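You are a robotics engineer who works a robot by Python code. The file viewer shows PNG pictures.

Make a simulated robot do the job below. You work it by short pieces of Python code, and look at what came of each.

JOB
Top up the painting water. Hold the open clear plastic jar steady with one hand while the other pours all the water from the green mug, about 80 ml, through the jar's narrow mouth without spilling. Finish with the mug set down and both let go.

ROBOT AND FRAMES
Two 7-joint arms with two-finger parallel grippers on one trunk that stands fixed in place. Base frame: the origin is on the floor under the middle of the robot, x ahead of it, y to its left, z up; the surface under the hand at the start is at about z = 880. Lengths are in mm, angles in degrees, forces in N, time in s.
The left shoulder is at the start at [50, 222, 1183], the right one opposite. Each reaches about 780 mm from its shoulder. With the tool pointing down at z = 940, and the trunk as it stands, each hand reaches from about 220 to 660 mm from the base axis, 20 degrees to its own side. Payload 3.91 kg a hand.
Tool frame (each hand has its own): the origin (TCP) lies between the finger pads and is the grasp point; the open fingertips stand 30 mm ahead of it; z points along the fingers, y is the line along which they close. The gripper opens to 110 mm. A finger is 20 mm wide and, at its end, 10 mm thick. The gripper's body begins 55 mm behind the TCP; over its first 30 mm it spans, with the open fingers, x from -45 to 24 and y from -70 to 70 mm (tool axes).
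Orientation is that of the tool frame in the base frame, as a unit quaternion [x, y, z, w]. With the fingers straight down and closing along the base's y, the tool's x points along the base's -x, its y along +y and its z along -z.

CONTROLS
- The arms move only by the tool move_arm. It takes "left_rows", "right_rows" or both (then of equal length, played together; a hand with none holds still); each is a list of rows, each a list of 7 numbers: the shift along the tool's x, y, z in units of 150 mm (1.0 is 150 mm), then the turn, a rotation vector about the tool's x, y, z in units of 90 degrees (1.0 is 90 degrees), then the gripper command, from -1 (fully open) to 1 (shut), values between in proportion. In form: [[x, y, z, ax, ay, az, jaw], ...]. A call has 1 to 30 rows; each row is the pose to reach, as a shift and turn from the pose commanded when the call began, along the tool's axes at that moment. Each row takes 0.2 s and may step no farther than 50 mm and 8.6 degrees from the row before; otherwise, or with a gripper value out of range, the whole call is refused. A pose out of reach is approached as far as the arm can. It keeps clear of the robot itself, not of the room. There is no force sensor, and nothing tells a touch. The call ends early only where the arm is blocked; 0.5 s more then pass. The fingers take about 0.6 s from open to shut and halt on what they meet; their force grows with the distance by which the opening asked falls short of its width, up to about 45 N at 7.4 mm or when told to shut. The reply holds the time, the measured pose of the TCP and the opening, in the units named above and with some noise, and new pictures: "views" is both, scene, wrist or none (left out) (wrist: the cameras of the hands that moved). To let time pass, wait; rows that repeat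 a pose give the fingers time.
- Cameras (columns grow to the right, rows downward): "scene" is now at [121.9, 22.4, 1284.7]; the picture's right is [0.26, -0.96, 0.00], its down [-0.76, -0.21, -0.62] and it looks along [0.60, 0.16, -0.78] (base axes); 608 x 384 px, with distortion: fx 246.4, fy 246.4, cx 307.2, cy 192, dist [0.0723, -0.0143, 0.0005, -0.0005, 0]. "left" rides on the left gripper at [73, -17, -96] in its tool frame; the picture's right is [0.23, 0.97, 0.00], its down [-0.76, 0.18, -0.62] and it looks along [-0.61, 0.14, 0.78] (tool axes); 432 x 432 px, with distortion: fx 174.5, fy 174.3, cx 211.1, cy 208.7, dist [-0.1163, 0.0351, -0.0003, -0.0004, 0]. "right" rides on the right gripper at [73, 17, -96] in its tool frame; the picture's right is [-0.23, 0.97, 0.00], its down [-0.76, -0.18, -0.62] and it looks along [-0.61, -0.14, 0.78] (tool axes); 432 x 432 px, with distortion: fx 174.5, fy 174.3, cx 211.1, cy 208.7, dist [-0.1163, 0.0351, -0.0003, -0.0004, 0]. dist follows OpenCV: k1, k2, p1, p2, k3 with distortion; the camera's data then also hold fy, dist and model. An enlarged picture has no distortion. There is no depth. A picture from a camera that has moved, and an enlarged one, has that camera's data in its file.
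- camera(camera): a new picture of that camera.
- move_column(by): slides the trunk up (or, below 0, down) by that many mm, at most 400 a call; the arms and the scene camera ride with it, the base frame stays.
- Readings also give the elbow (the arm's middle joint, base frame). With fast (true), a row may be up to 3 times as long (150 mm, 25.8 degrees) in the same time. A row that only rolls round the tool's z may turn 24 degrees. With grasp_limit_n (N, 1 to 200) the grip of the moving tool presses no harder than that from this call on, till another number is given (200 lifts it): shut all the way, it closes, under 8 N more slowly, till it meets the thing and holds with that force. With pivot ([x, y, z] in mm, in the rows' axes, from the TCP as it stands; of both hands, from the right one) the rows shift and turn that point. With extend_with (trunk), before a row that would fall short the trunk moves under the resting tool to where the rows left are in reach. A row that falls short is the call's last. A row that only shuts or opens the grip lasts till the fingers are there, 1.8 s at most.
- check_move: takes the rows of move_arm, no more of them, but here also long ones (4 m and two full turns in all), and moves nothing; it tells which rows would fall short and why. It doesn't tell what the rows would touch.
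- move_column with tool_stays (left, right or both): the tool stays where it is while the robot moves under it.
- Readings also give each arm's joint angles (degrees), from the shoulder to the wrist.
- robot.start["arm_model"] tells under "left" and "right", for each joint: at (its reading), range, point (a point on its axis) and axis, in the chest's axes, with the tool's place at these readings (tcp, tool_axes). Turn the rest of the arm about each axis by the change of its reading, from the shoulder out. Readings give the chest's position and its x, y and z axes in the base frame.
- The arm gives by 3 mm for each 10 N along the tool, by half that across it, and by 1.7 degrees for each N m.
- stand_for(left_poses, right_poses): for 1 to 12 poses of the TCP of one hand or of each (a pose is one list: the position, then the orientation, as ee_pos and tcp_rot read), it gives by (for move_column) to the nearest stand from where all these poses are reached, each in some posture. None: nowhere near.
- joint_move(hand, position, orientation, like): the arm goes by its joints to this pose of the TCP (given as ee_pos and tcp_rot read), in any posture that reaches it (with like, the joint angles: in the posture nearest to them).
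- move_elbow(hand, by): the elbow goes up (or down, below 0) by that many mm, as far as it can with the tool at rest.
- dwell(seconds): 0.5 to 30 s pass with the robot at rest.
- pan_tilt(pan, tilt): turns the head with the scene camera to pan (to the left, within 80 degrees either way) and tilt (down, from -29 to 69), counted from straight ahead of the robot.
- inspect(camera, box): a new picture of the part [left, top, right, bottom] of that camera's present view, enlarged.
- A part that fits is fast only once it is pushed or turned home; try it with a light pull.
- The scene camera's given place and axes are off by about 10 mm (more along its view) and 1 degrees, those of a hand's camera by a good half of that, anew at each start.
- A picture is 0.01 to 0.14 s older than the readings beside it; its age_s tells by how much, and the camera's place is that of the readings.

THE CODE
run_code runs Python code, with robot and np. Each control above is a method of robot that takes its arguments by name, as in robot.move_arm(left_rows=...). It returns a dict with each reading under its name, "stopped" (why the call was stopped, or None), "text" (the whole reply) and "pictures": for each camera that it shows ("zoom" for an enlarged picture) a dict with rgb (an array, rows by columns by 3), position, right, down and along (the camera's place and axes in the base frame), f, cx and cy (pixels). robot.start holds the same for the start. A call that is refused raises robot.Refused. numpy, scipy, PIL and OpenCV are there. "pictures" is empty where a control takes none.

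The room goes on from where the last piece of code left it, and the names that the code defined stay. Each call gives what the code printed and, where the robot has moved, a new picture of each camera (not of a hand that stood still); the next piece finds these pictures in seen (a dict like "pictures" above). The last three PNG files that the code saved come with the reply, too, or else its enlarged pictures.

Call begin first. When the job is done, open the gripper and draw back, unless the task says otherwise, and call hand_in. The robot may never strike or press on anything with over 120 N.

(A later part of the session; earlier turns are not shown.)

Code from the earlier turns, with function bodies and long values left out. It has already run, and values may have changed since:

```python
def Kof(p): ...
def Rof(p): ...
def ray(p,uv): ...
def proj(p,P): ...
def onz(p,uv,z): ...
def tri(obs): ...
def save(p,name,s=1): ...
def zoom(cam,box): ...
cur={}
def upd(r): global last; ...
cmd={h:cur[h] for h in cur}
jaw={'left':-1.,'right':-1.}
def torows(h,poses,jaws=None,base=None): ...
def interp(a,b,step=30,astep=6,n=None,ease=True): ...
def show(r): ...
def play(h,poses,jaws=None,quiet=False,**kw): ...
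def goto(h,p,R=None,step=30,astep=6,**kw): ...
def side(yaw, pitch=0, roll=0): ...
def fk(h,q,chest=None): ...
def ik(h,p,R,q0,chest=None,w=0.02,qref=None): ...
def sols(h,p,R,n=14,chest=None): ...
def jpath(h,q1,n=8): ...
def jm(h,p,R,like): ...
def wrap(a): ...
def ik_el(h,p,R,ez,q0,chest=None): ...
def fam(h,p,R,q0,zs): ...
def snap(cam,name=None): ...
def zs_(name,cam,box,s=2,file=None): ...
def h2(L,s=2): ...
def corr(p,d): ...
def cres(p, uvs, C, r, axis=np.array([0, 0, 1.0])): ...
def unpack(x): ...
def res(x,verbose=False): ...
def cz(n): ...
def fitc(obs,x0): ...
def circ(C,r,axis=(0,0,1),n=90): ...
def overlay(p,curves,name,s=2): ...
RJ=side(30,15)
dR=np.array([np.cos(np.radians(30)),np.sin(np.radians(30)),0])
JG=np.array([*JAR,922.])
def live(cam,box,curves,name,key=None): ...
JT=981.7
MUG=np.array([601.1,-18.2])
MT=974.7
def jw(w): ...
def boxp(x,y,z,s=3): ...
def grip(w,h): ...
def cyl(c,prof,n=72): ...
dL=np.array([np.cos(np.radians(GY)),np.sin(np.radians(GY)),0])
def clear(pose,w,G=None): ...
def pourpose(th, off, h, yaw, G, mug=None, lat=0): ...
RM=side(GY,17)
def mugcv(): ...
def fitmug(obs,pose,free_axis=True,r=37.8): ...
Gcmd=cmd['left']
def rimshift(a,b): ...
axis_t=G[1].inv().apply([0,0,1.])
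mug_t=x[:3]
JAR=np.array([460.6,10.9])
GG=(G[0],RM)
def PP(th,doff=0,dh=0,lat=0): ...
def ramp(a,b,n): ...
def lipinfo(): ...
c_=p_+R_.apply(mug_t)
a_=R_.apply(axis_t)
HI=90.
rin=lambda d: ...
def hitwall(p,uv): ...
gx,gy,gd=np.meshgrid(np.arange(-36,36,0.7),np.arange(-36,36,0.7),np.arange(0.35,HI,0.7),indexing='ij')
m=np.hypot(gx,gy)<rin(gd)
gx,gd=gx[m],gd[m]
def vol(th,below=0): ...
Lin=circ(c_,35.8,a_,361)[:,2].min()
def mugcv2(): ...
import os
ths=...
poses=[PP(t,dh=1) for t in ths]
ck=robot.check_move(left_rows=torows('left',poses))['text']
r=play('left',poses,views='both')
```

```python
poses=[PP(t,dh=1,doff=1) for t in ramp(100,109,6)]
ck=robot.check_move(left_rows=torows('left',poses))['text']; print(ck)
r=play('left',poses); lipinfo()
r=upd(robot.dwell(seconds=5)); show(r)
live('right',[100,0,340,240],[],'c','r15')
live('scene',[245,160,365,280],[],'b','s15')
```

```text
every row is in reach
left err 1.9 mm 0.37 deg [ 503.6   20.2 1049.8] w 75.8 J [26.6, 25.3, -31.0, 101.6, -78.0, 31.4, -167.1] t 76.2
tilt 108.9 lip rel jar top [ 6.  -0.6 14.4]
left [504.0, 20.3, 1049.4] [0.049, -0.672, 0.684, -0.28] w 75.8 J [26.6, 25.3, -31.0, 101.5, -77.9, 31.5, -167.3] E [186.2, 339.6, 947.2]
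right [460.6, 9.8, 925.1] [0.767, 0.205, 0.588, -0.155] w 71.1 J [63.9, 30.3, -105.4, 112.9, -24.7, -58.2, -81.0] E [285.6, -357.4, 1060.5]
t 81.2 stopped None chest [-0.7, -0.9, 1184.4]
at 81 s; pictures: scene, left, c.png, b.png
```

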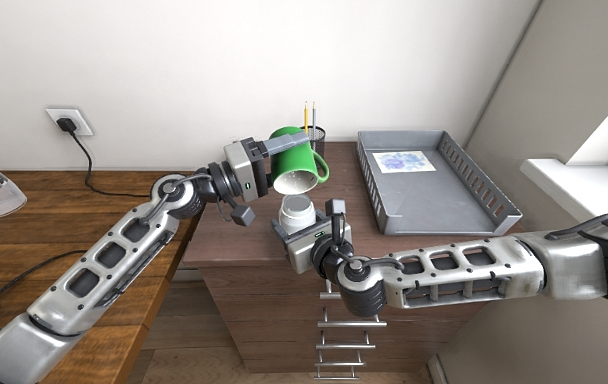

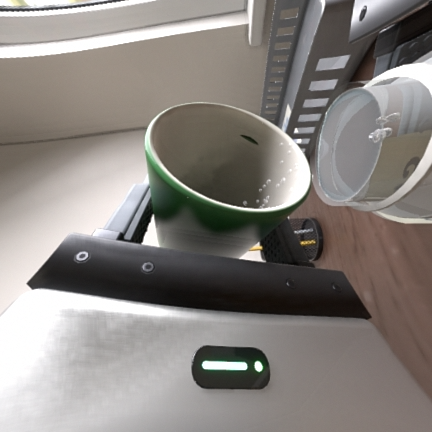

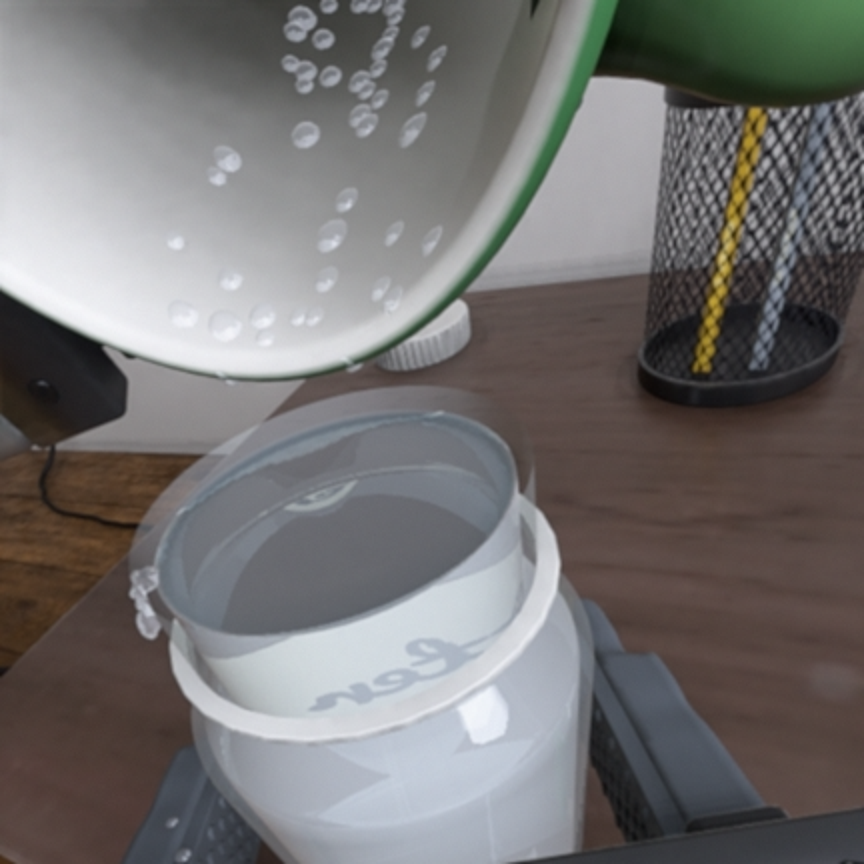

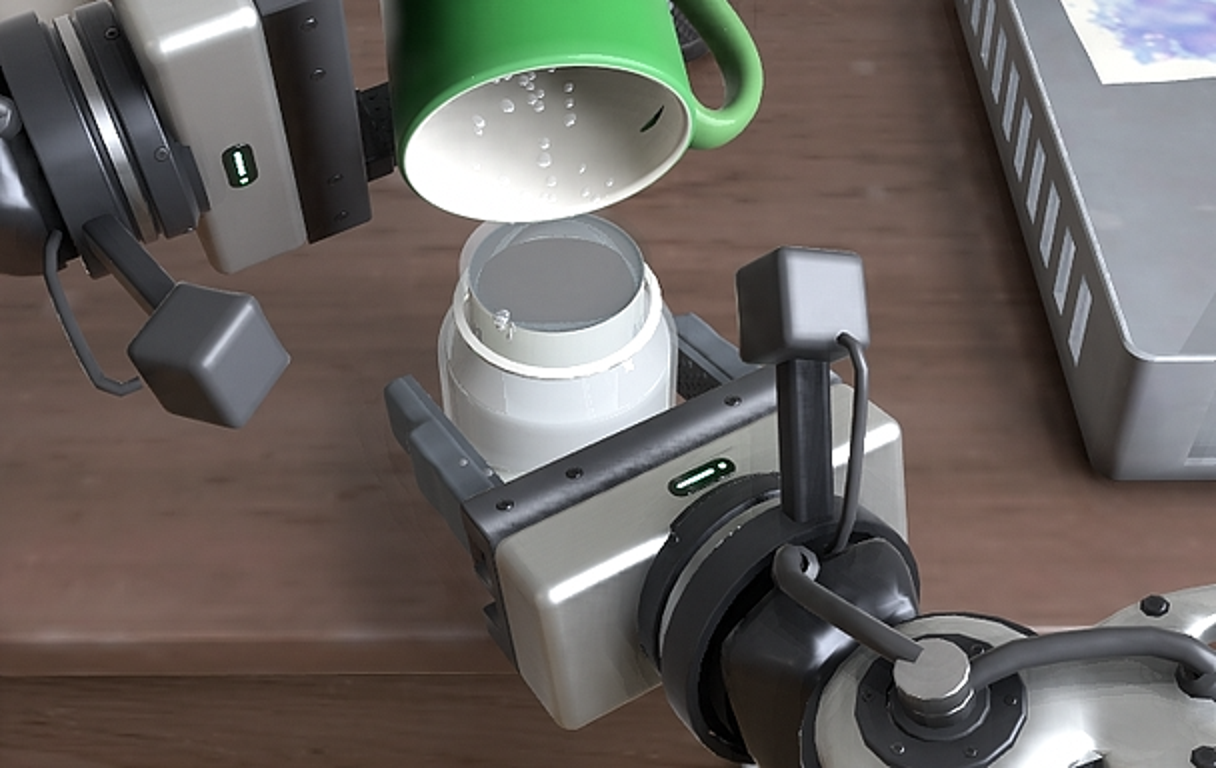

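```python
r=upd(robot.dwell(seconds=4))
live('right',[100,0,340,240],[circ([*JAR,JT],27.2)],'c','r16')
poses=[PP(t,dh=1+min(6,(109-t)*0.3),doff=1) for t in ramp(109,0,30)]
print(robot.check_move(left_rows=torows('left',poses))['text'])
r=play('left',poses); show(r); lipinfo()
live('left',[90,0,370,280],mugcv2(),'a','l16'); print(rimshift('l8','l16'))
live('scene',[245,130,365,270],[],'b','s16')
```

```text
every row is in reach
left err 1.1 mm 0.23 deg [559.9  30.7 989.4] w 75.8 J [50.9, 25.9, -47.4, 71.7, -66.7, 55.4, -68.4] t 91.5
left [559.9, 30.7, 989.4] [0.615, -0.518, 0.456, 0.381] w 75.8 J [50.9, 25.9, -47.4, 71.7, -66.7, 55.4, -68.4] E [272.5, 337.7, 1021.9]
right [460.6, 9.8, 925.1] [0.767, 0.205, 0.588, -0.155] w 71.1 J [63.9, 30.3, -105.4, 112.9, -24.7, -58.3, -81.0] E [285.6, -357.4, 1060.5]
t 91.5 stopped None chest [-0.7, -0.9, 1184.4]
tilt 0.4 lip rel jar top [71.8 -9.8 60.9]
[(0, 0, 0.99), (0, 0, 0.99), (-1, -1, 0.99)]
at 92 s; pictures: scene, left, c.png, a.png, b.png
```

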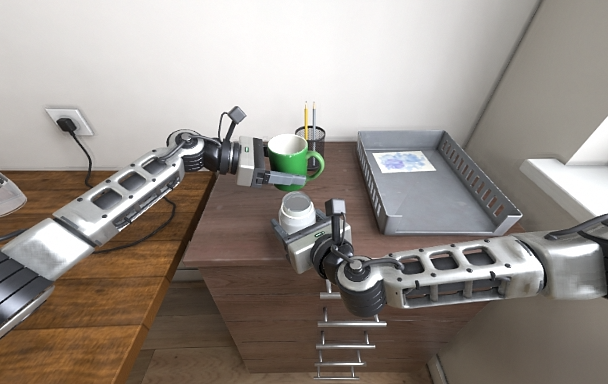

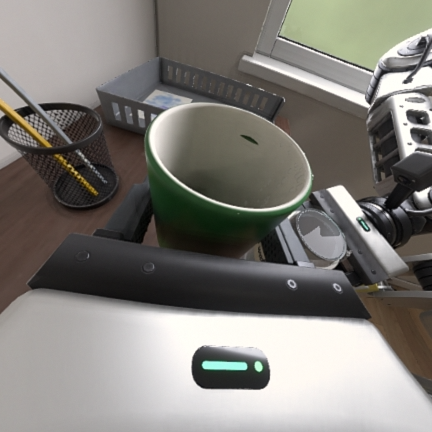

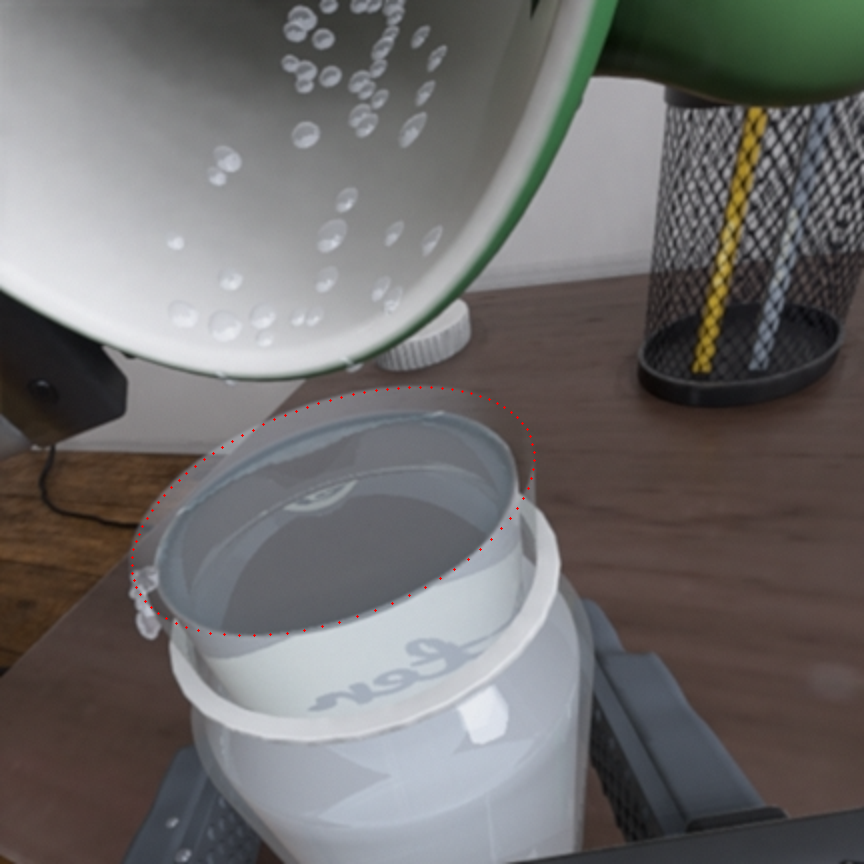

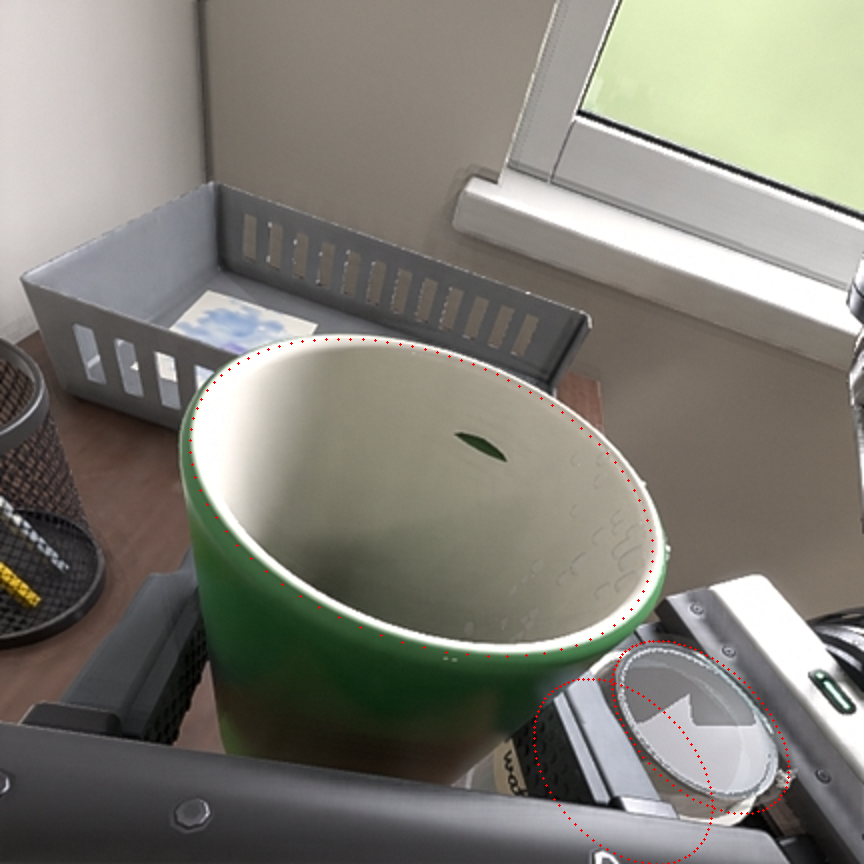

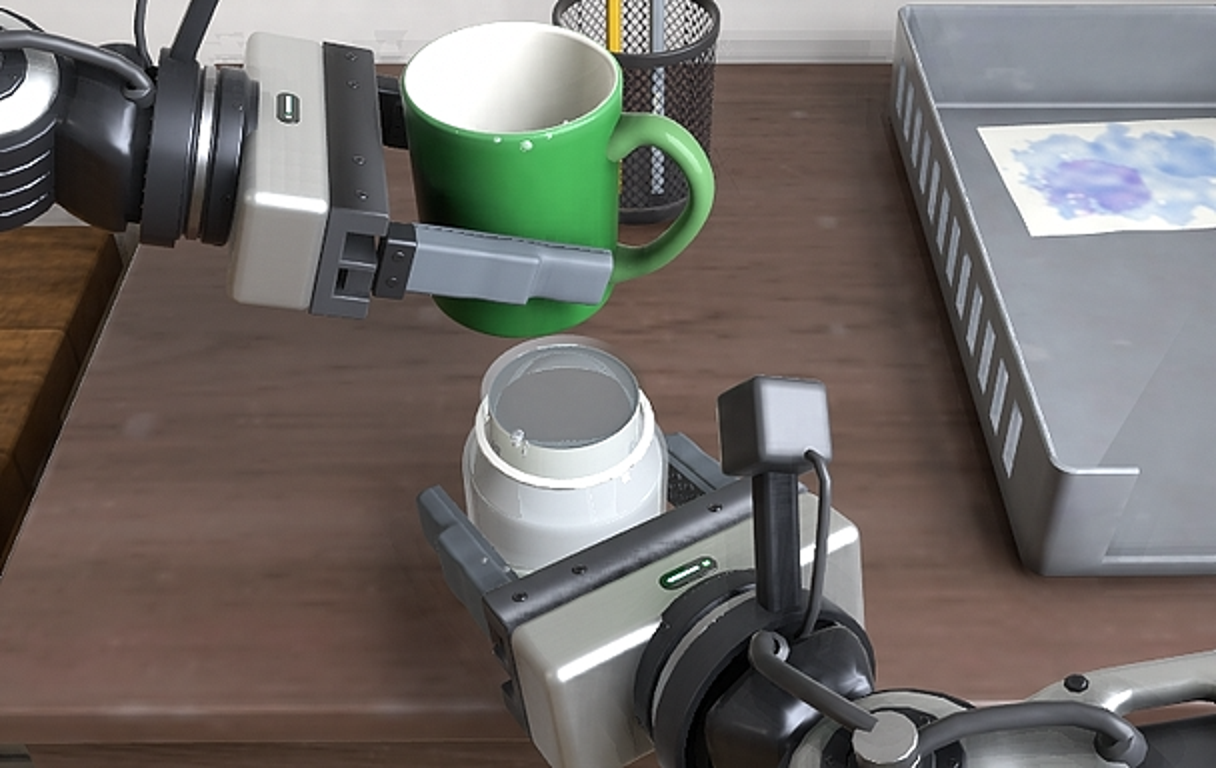

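```python
r=goto('left',Gcmd[0]+[0,0,60],RM,step=14)
r=goto('left',Gcmd[0]+[0,0,10],RM,step=12)
r=goto('left',Gcmd[0]+[0,0,-1],RM,step=2.5)
r=play('left',[cmd['left']]*3,jw(100))
r=upd(robot.dwell(seconds=1.5)); show(r)
live('right',[190,0,410,220],[circ([*MUG,MT],37.8),circ([*MUG,882],38)],'a','r17')
```

```text
left err 0.3 mm 0.08 deg [599.7 -16.4 981.4] w 75.8 J [55.8, 15.0, -49.2, 57.4, -68.9, 52.2, -70.8] t 93.1
left err 2.3 mm 0.08 deg [598.8 -18.7 932. ] w 75.8 J [52.7, 11.6, -47.7, 49.3, -67.0, 53.1, -80.5] t 94.6
left err 1.5 mm 0.12 deg [599.5 -16.9 921.9] w 75.8 J [52.2, 10.9, -47.3, 47.4, -66.6, 53.5, -82.6] t 96.0
left err 0.9 mm 0.08 deg [598.9 -16.7 921.1] w 99.6 J [52.2, 10.8, -47.3, 47.1, -66.5, 53.5, -82.9] t 97.0
left [598.9, -16.6, 921.0] [0.629, -0.5, 0.466, 0.37] w 99.6 J [52.2, 10.8, -47.3, 47.1, -66.5, 53.5, -82.9] E [291.8, 264.4, 1015.2]
right [460.5, 9.8, 925.1] [0.767, 0.205, 0.588, -0.155] w 71.1 J [63.9, 30.3, -105.4, 112.9, -24.7, -58.2, -81.0] E [285.6, -357.4, 1060.5]
t 98.5 stopped None chest [-0.9, -0.9, 1184.4]
at 99 s; pictures: scene, left, a.png
```

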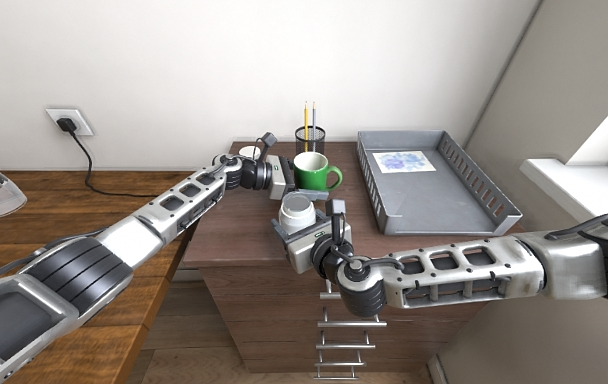

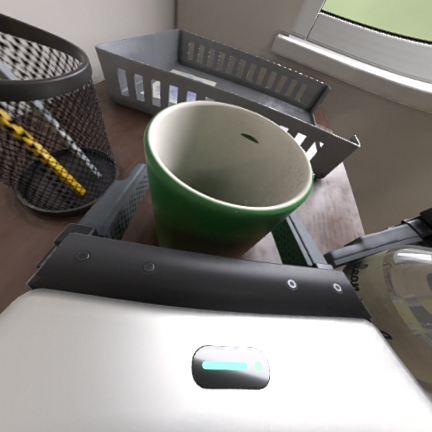

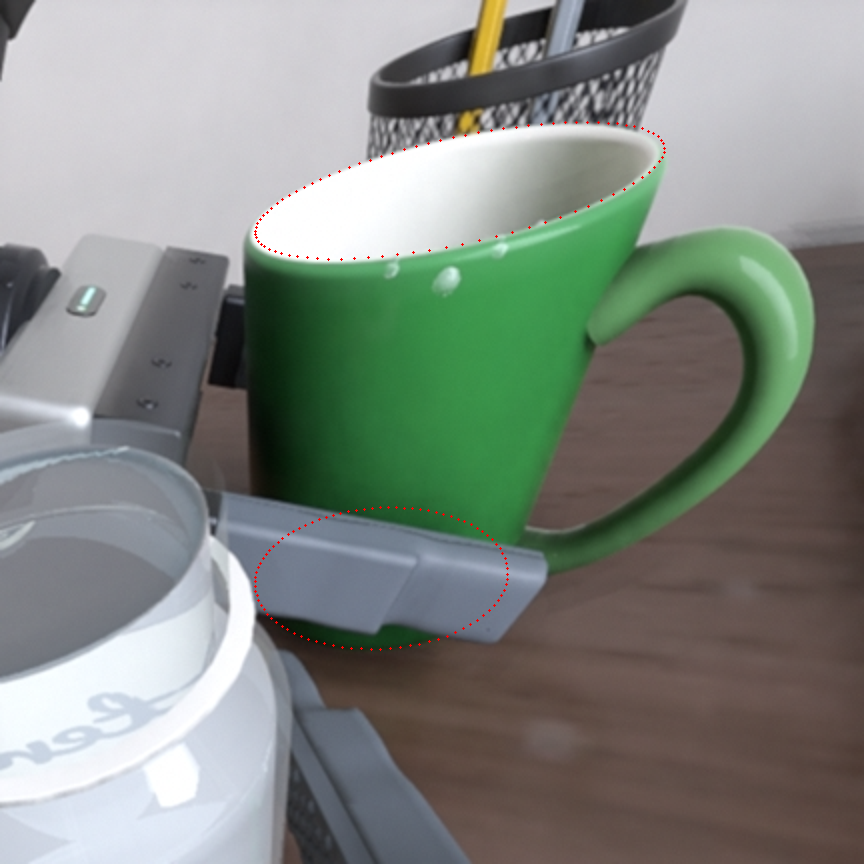

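```python
r=goto('left',Gcmd[0]-95*dL+[0,0,15],RM,step=14)
jaw['left']=-1.
r=goto('left',[555,175,1040],side(-80,22),step=25)
r=play('right',[cmd['right']]*3,jw(80))
r=upd(robot.dwell(seconds=1.0)); print(r['right_grip_width'])
r=play('right',[cmd['right']]*3,-1.0)
r=upd(robot.dwell(seconds=1.0)); show(r)
live('right',[100,0,340,240],[circ([*JAR,JT],27.2)],'a','r18')
live('left',[200,100,380,280],[],'b','l18')
```

```text
left err 1.4 mm 0.08 deg [576.9  75.4 936.1] w 99.6 J [47.4, 25.7, -44.2, 61.5, -63.4, 58.2, -79.7] t 100.7
left err 1.6 mm 0.22 deg [ 555.1  173.6 1039.2] w 110.0 J [54.6, 41.8, -41.7, 72.4, -60.4, 71.3, -68.0] t 102.7
right err 1.6 mm 0.31 deg [460.5   9.8 925.1] w 79.8 J [63.9, 30.3, -105.4, 112.9, -24.7, -58.2, -81.0] t 103.7
79.8
right err 1.6 mm 0.31 deg [460.5   9.8 925.1] w 109.9 J [63.9, 30.3, -105.4, 112.9, -24.7, -58.2, -81.0] t 105.7
left [555.2, 173.5, 1038.9] [0.635, -0.533, 0.427, 0.361] w 110.0 J [54.6, 41.7, -41.7, 72.3, -60.4, 71.3, -68.1] E [247.3, 410.4, 1061.0]
right [460.5, 9.8, 925.1] [0.767, 0.205, 0.588, -0.155] w 109.9 J [63.9, 30.3, -105.4, 112.9, -24.7, -58.2, -81.0] E [285.6, -357.4, 1060.5]
t 106.7 stopped None chest [-0.9, -0.9, 1184.4]
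at 107 s; pictures: scene, right, left, a.png, b.png
```

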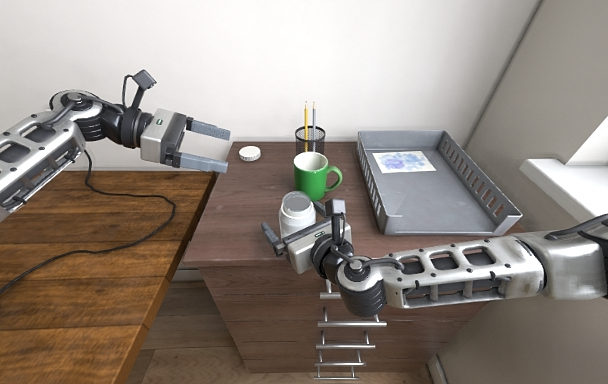

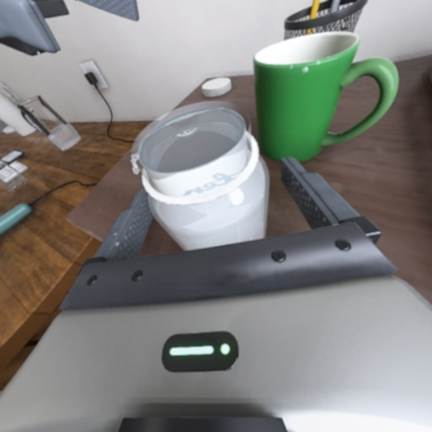

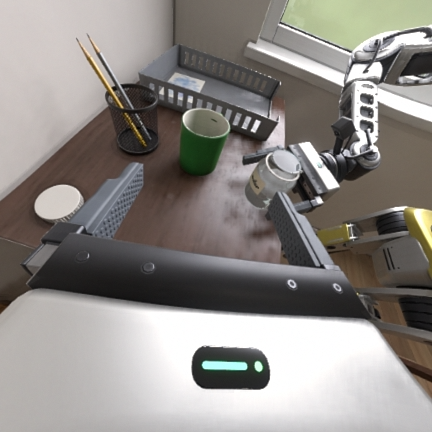

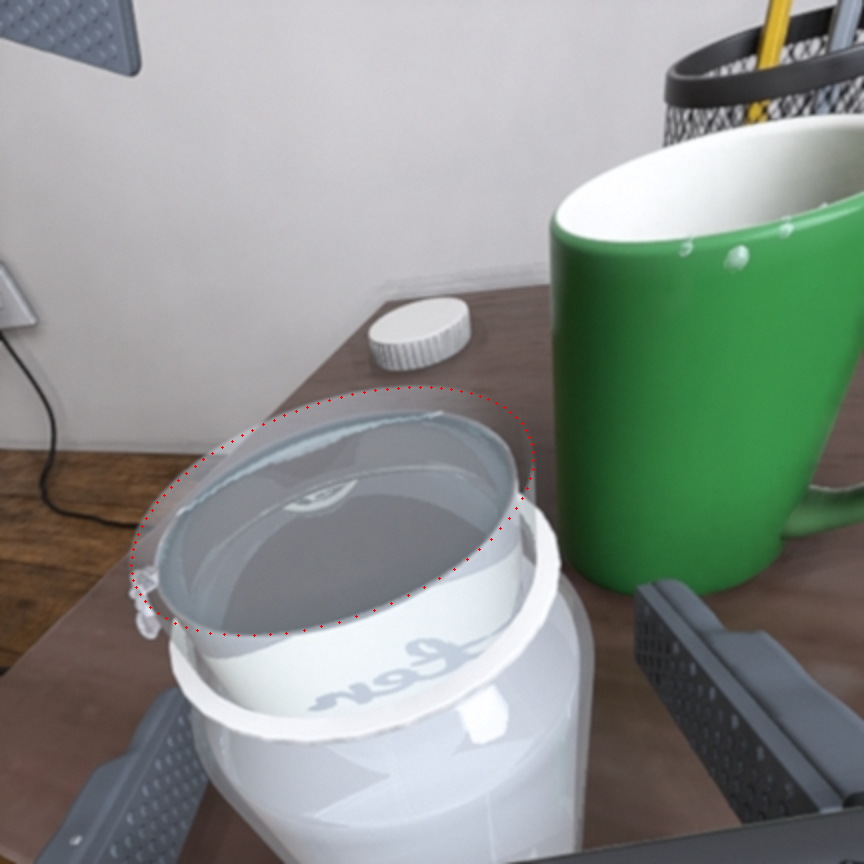

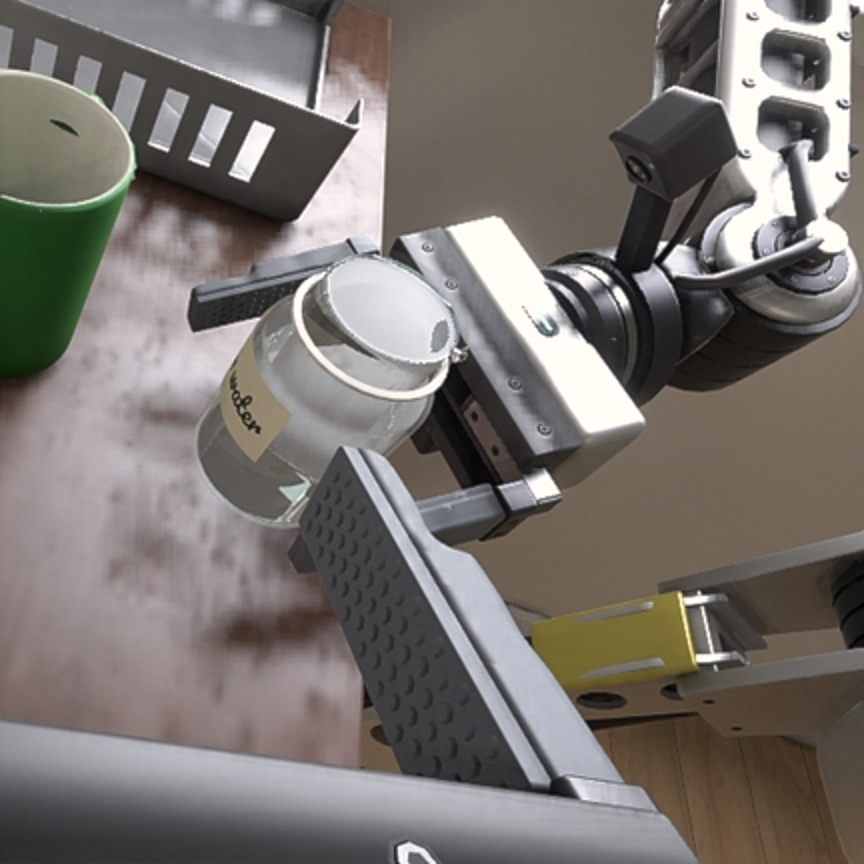

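```python
r=goto('right',JG-22*dR+[0,0,6],RJ,step=7)
r=goto('right',JG-22*dR+[0,0,140],RJ,step=18)
r=goto('right',[430,-35,1085],side(22,28),step=20); show(r)
live('right',[150,95,310,255],[],'a','r19')
r=goto('right',[510,-45,1170],side(22,25),step=25); show(r)
live('right',[190,150,300,260],[],'b','r20')
live('scene',[240,140,380,280],[],'c','s20')
```

```text
right err 0.9 mm 0.31 deg [443.2  -0.2 927.6] w 109.9 J [63.2, 32.9, -106.1, 117.6, -26.0, -60.5, -81.7] t 108.0
right err 0.6 mm 0.31 deg [ 442.2   -0.5 1061.6] w 109.9 J [80.1, 35.4, -97.3, 131.5, -0.2, -67.1, -92.0] t 110.5
right err 2.5 mm 0.19 deg [ 427.6  -35.  1085.7] w 109.9 J [88.8, 37.1, -91.5, 136.2, 26.3, -78.1, -95.6] t 111.6
left [555.1, 173.5, 1039.0] [0.636, -0.532, 0.428, 0.36] w 110.0 J [54.5, 41.7, -41.7, 72.2, -60.4, 71.2, -68.2] E [248.8, 409.7, 1061.7]
right [427.6, -35.0, 1085.7] [0.842, 0.165, 0.505, -0.098] w 109.9 J [88.8, 37.1, -91.5, 136.2, 26.3, -78.1, -95.6] E [299.0, -384.7, 1178.5]
t 111.6 stopped None chest [1.5, 0.2, 1184.7]
right err 1.3 mm 0.21 deg [ 509.5  -44.2 1170.9] w 109.9 J [97.5, 38.1, -84.5, 119.9, 40.8, -66.2, -109.0] t 113.4
left [555.2, 173.4, 1038.9] [0.636, -0.532, 0.428, 0.36] w 110.0 J [54.5, 41.7, -41.7, 72.2, -60.4, 71.2, -68.2] E [248.8, 409.7, 1061.7]
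right [509.5, -44.2, 1170.9] [0.828, 0.162, 0.527, -0.104] w 109.9 J [97.5, 38.1, -84.5, 119.9, 40.8, -66.2, -109.0] E [295.1, -392.1, 1219.6]
t 113.4 stopped None chest [1.6, 0.1, 1184.7]
at 113 s; pictures: scene, right, a.png, b.png, c.png
```

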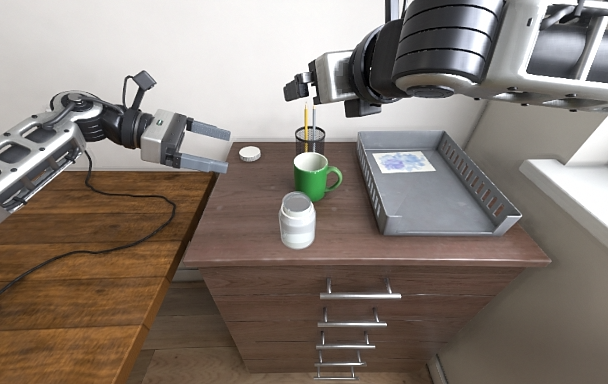

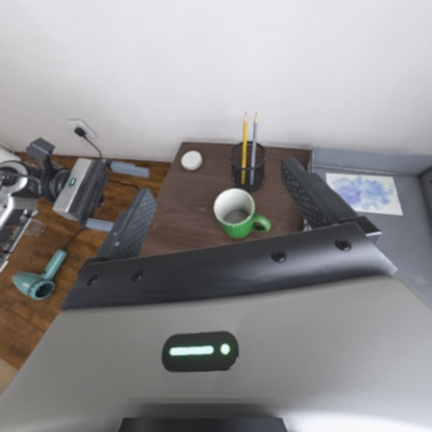

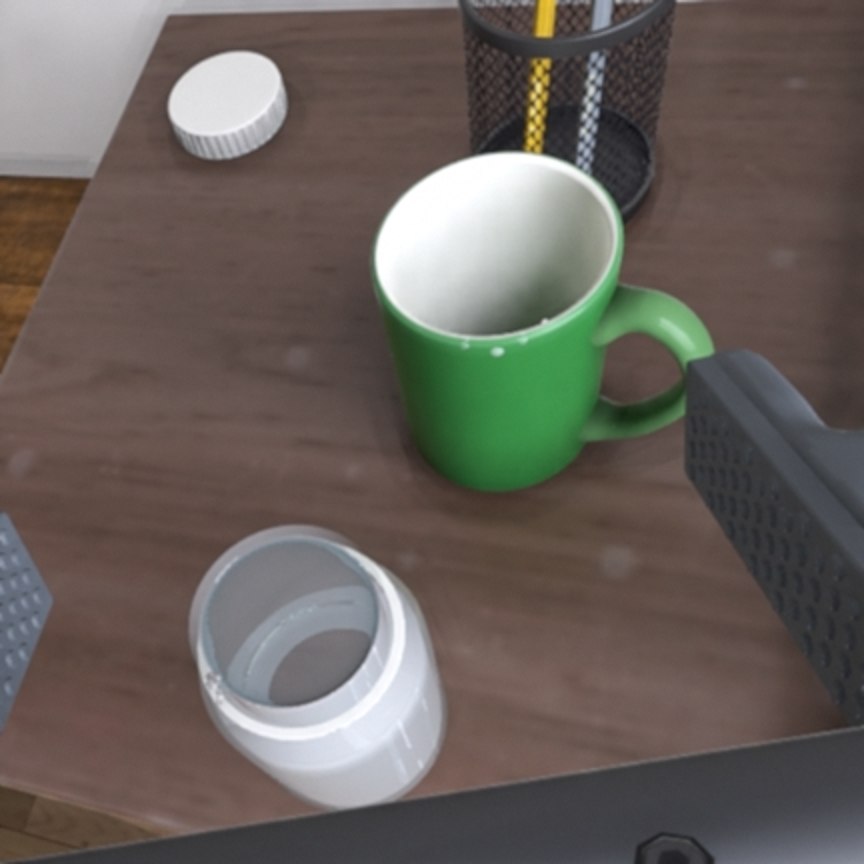

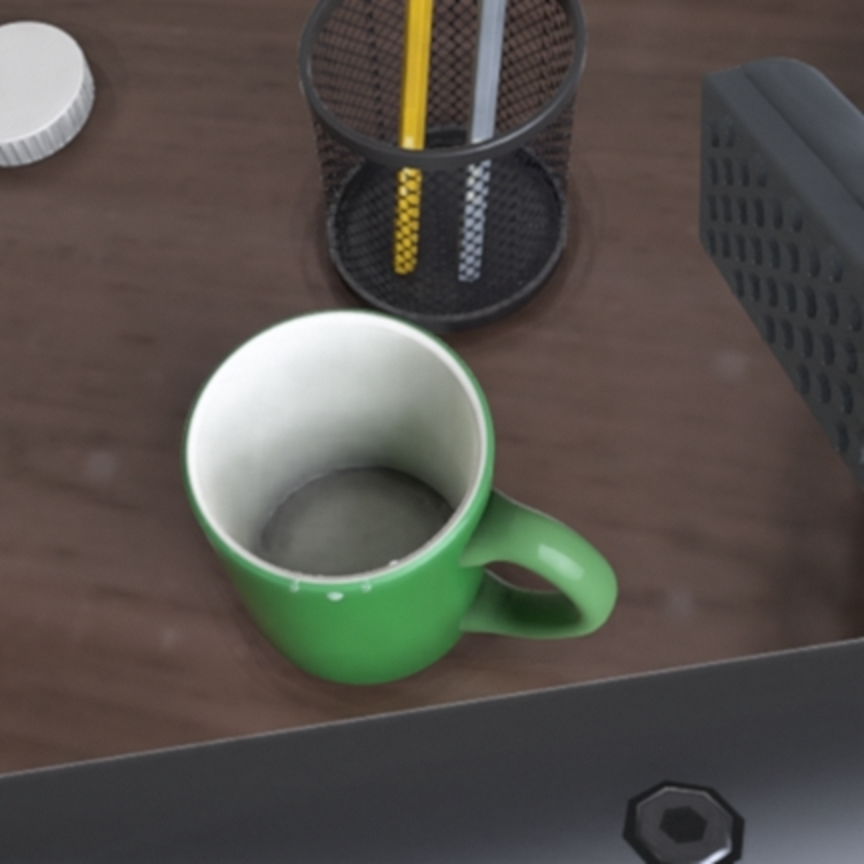

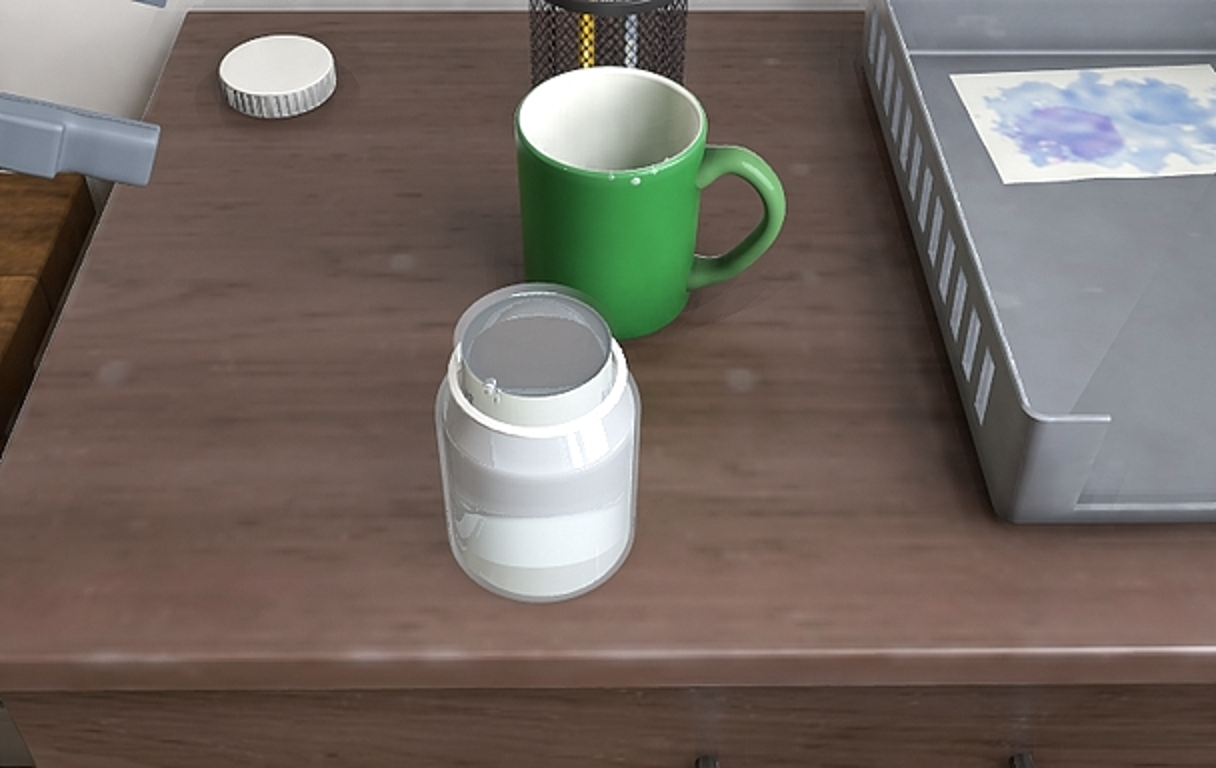

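Request:
hand_in()

```text
Handed in.
```

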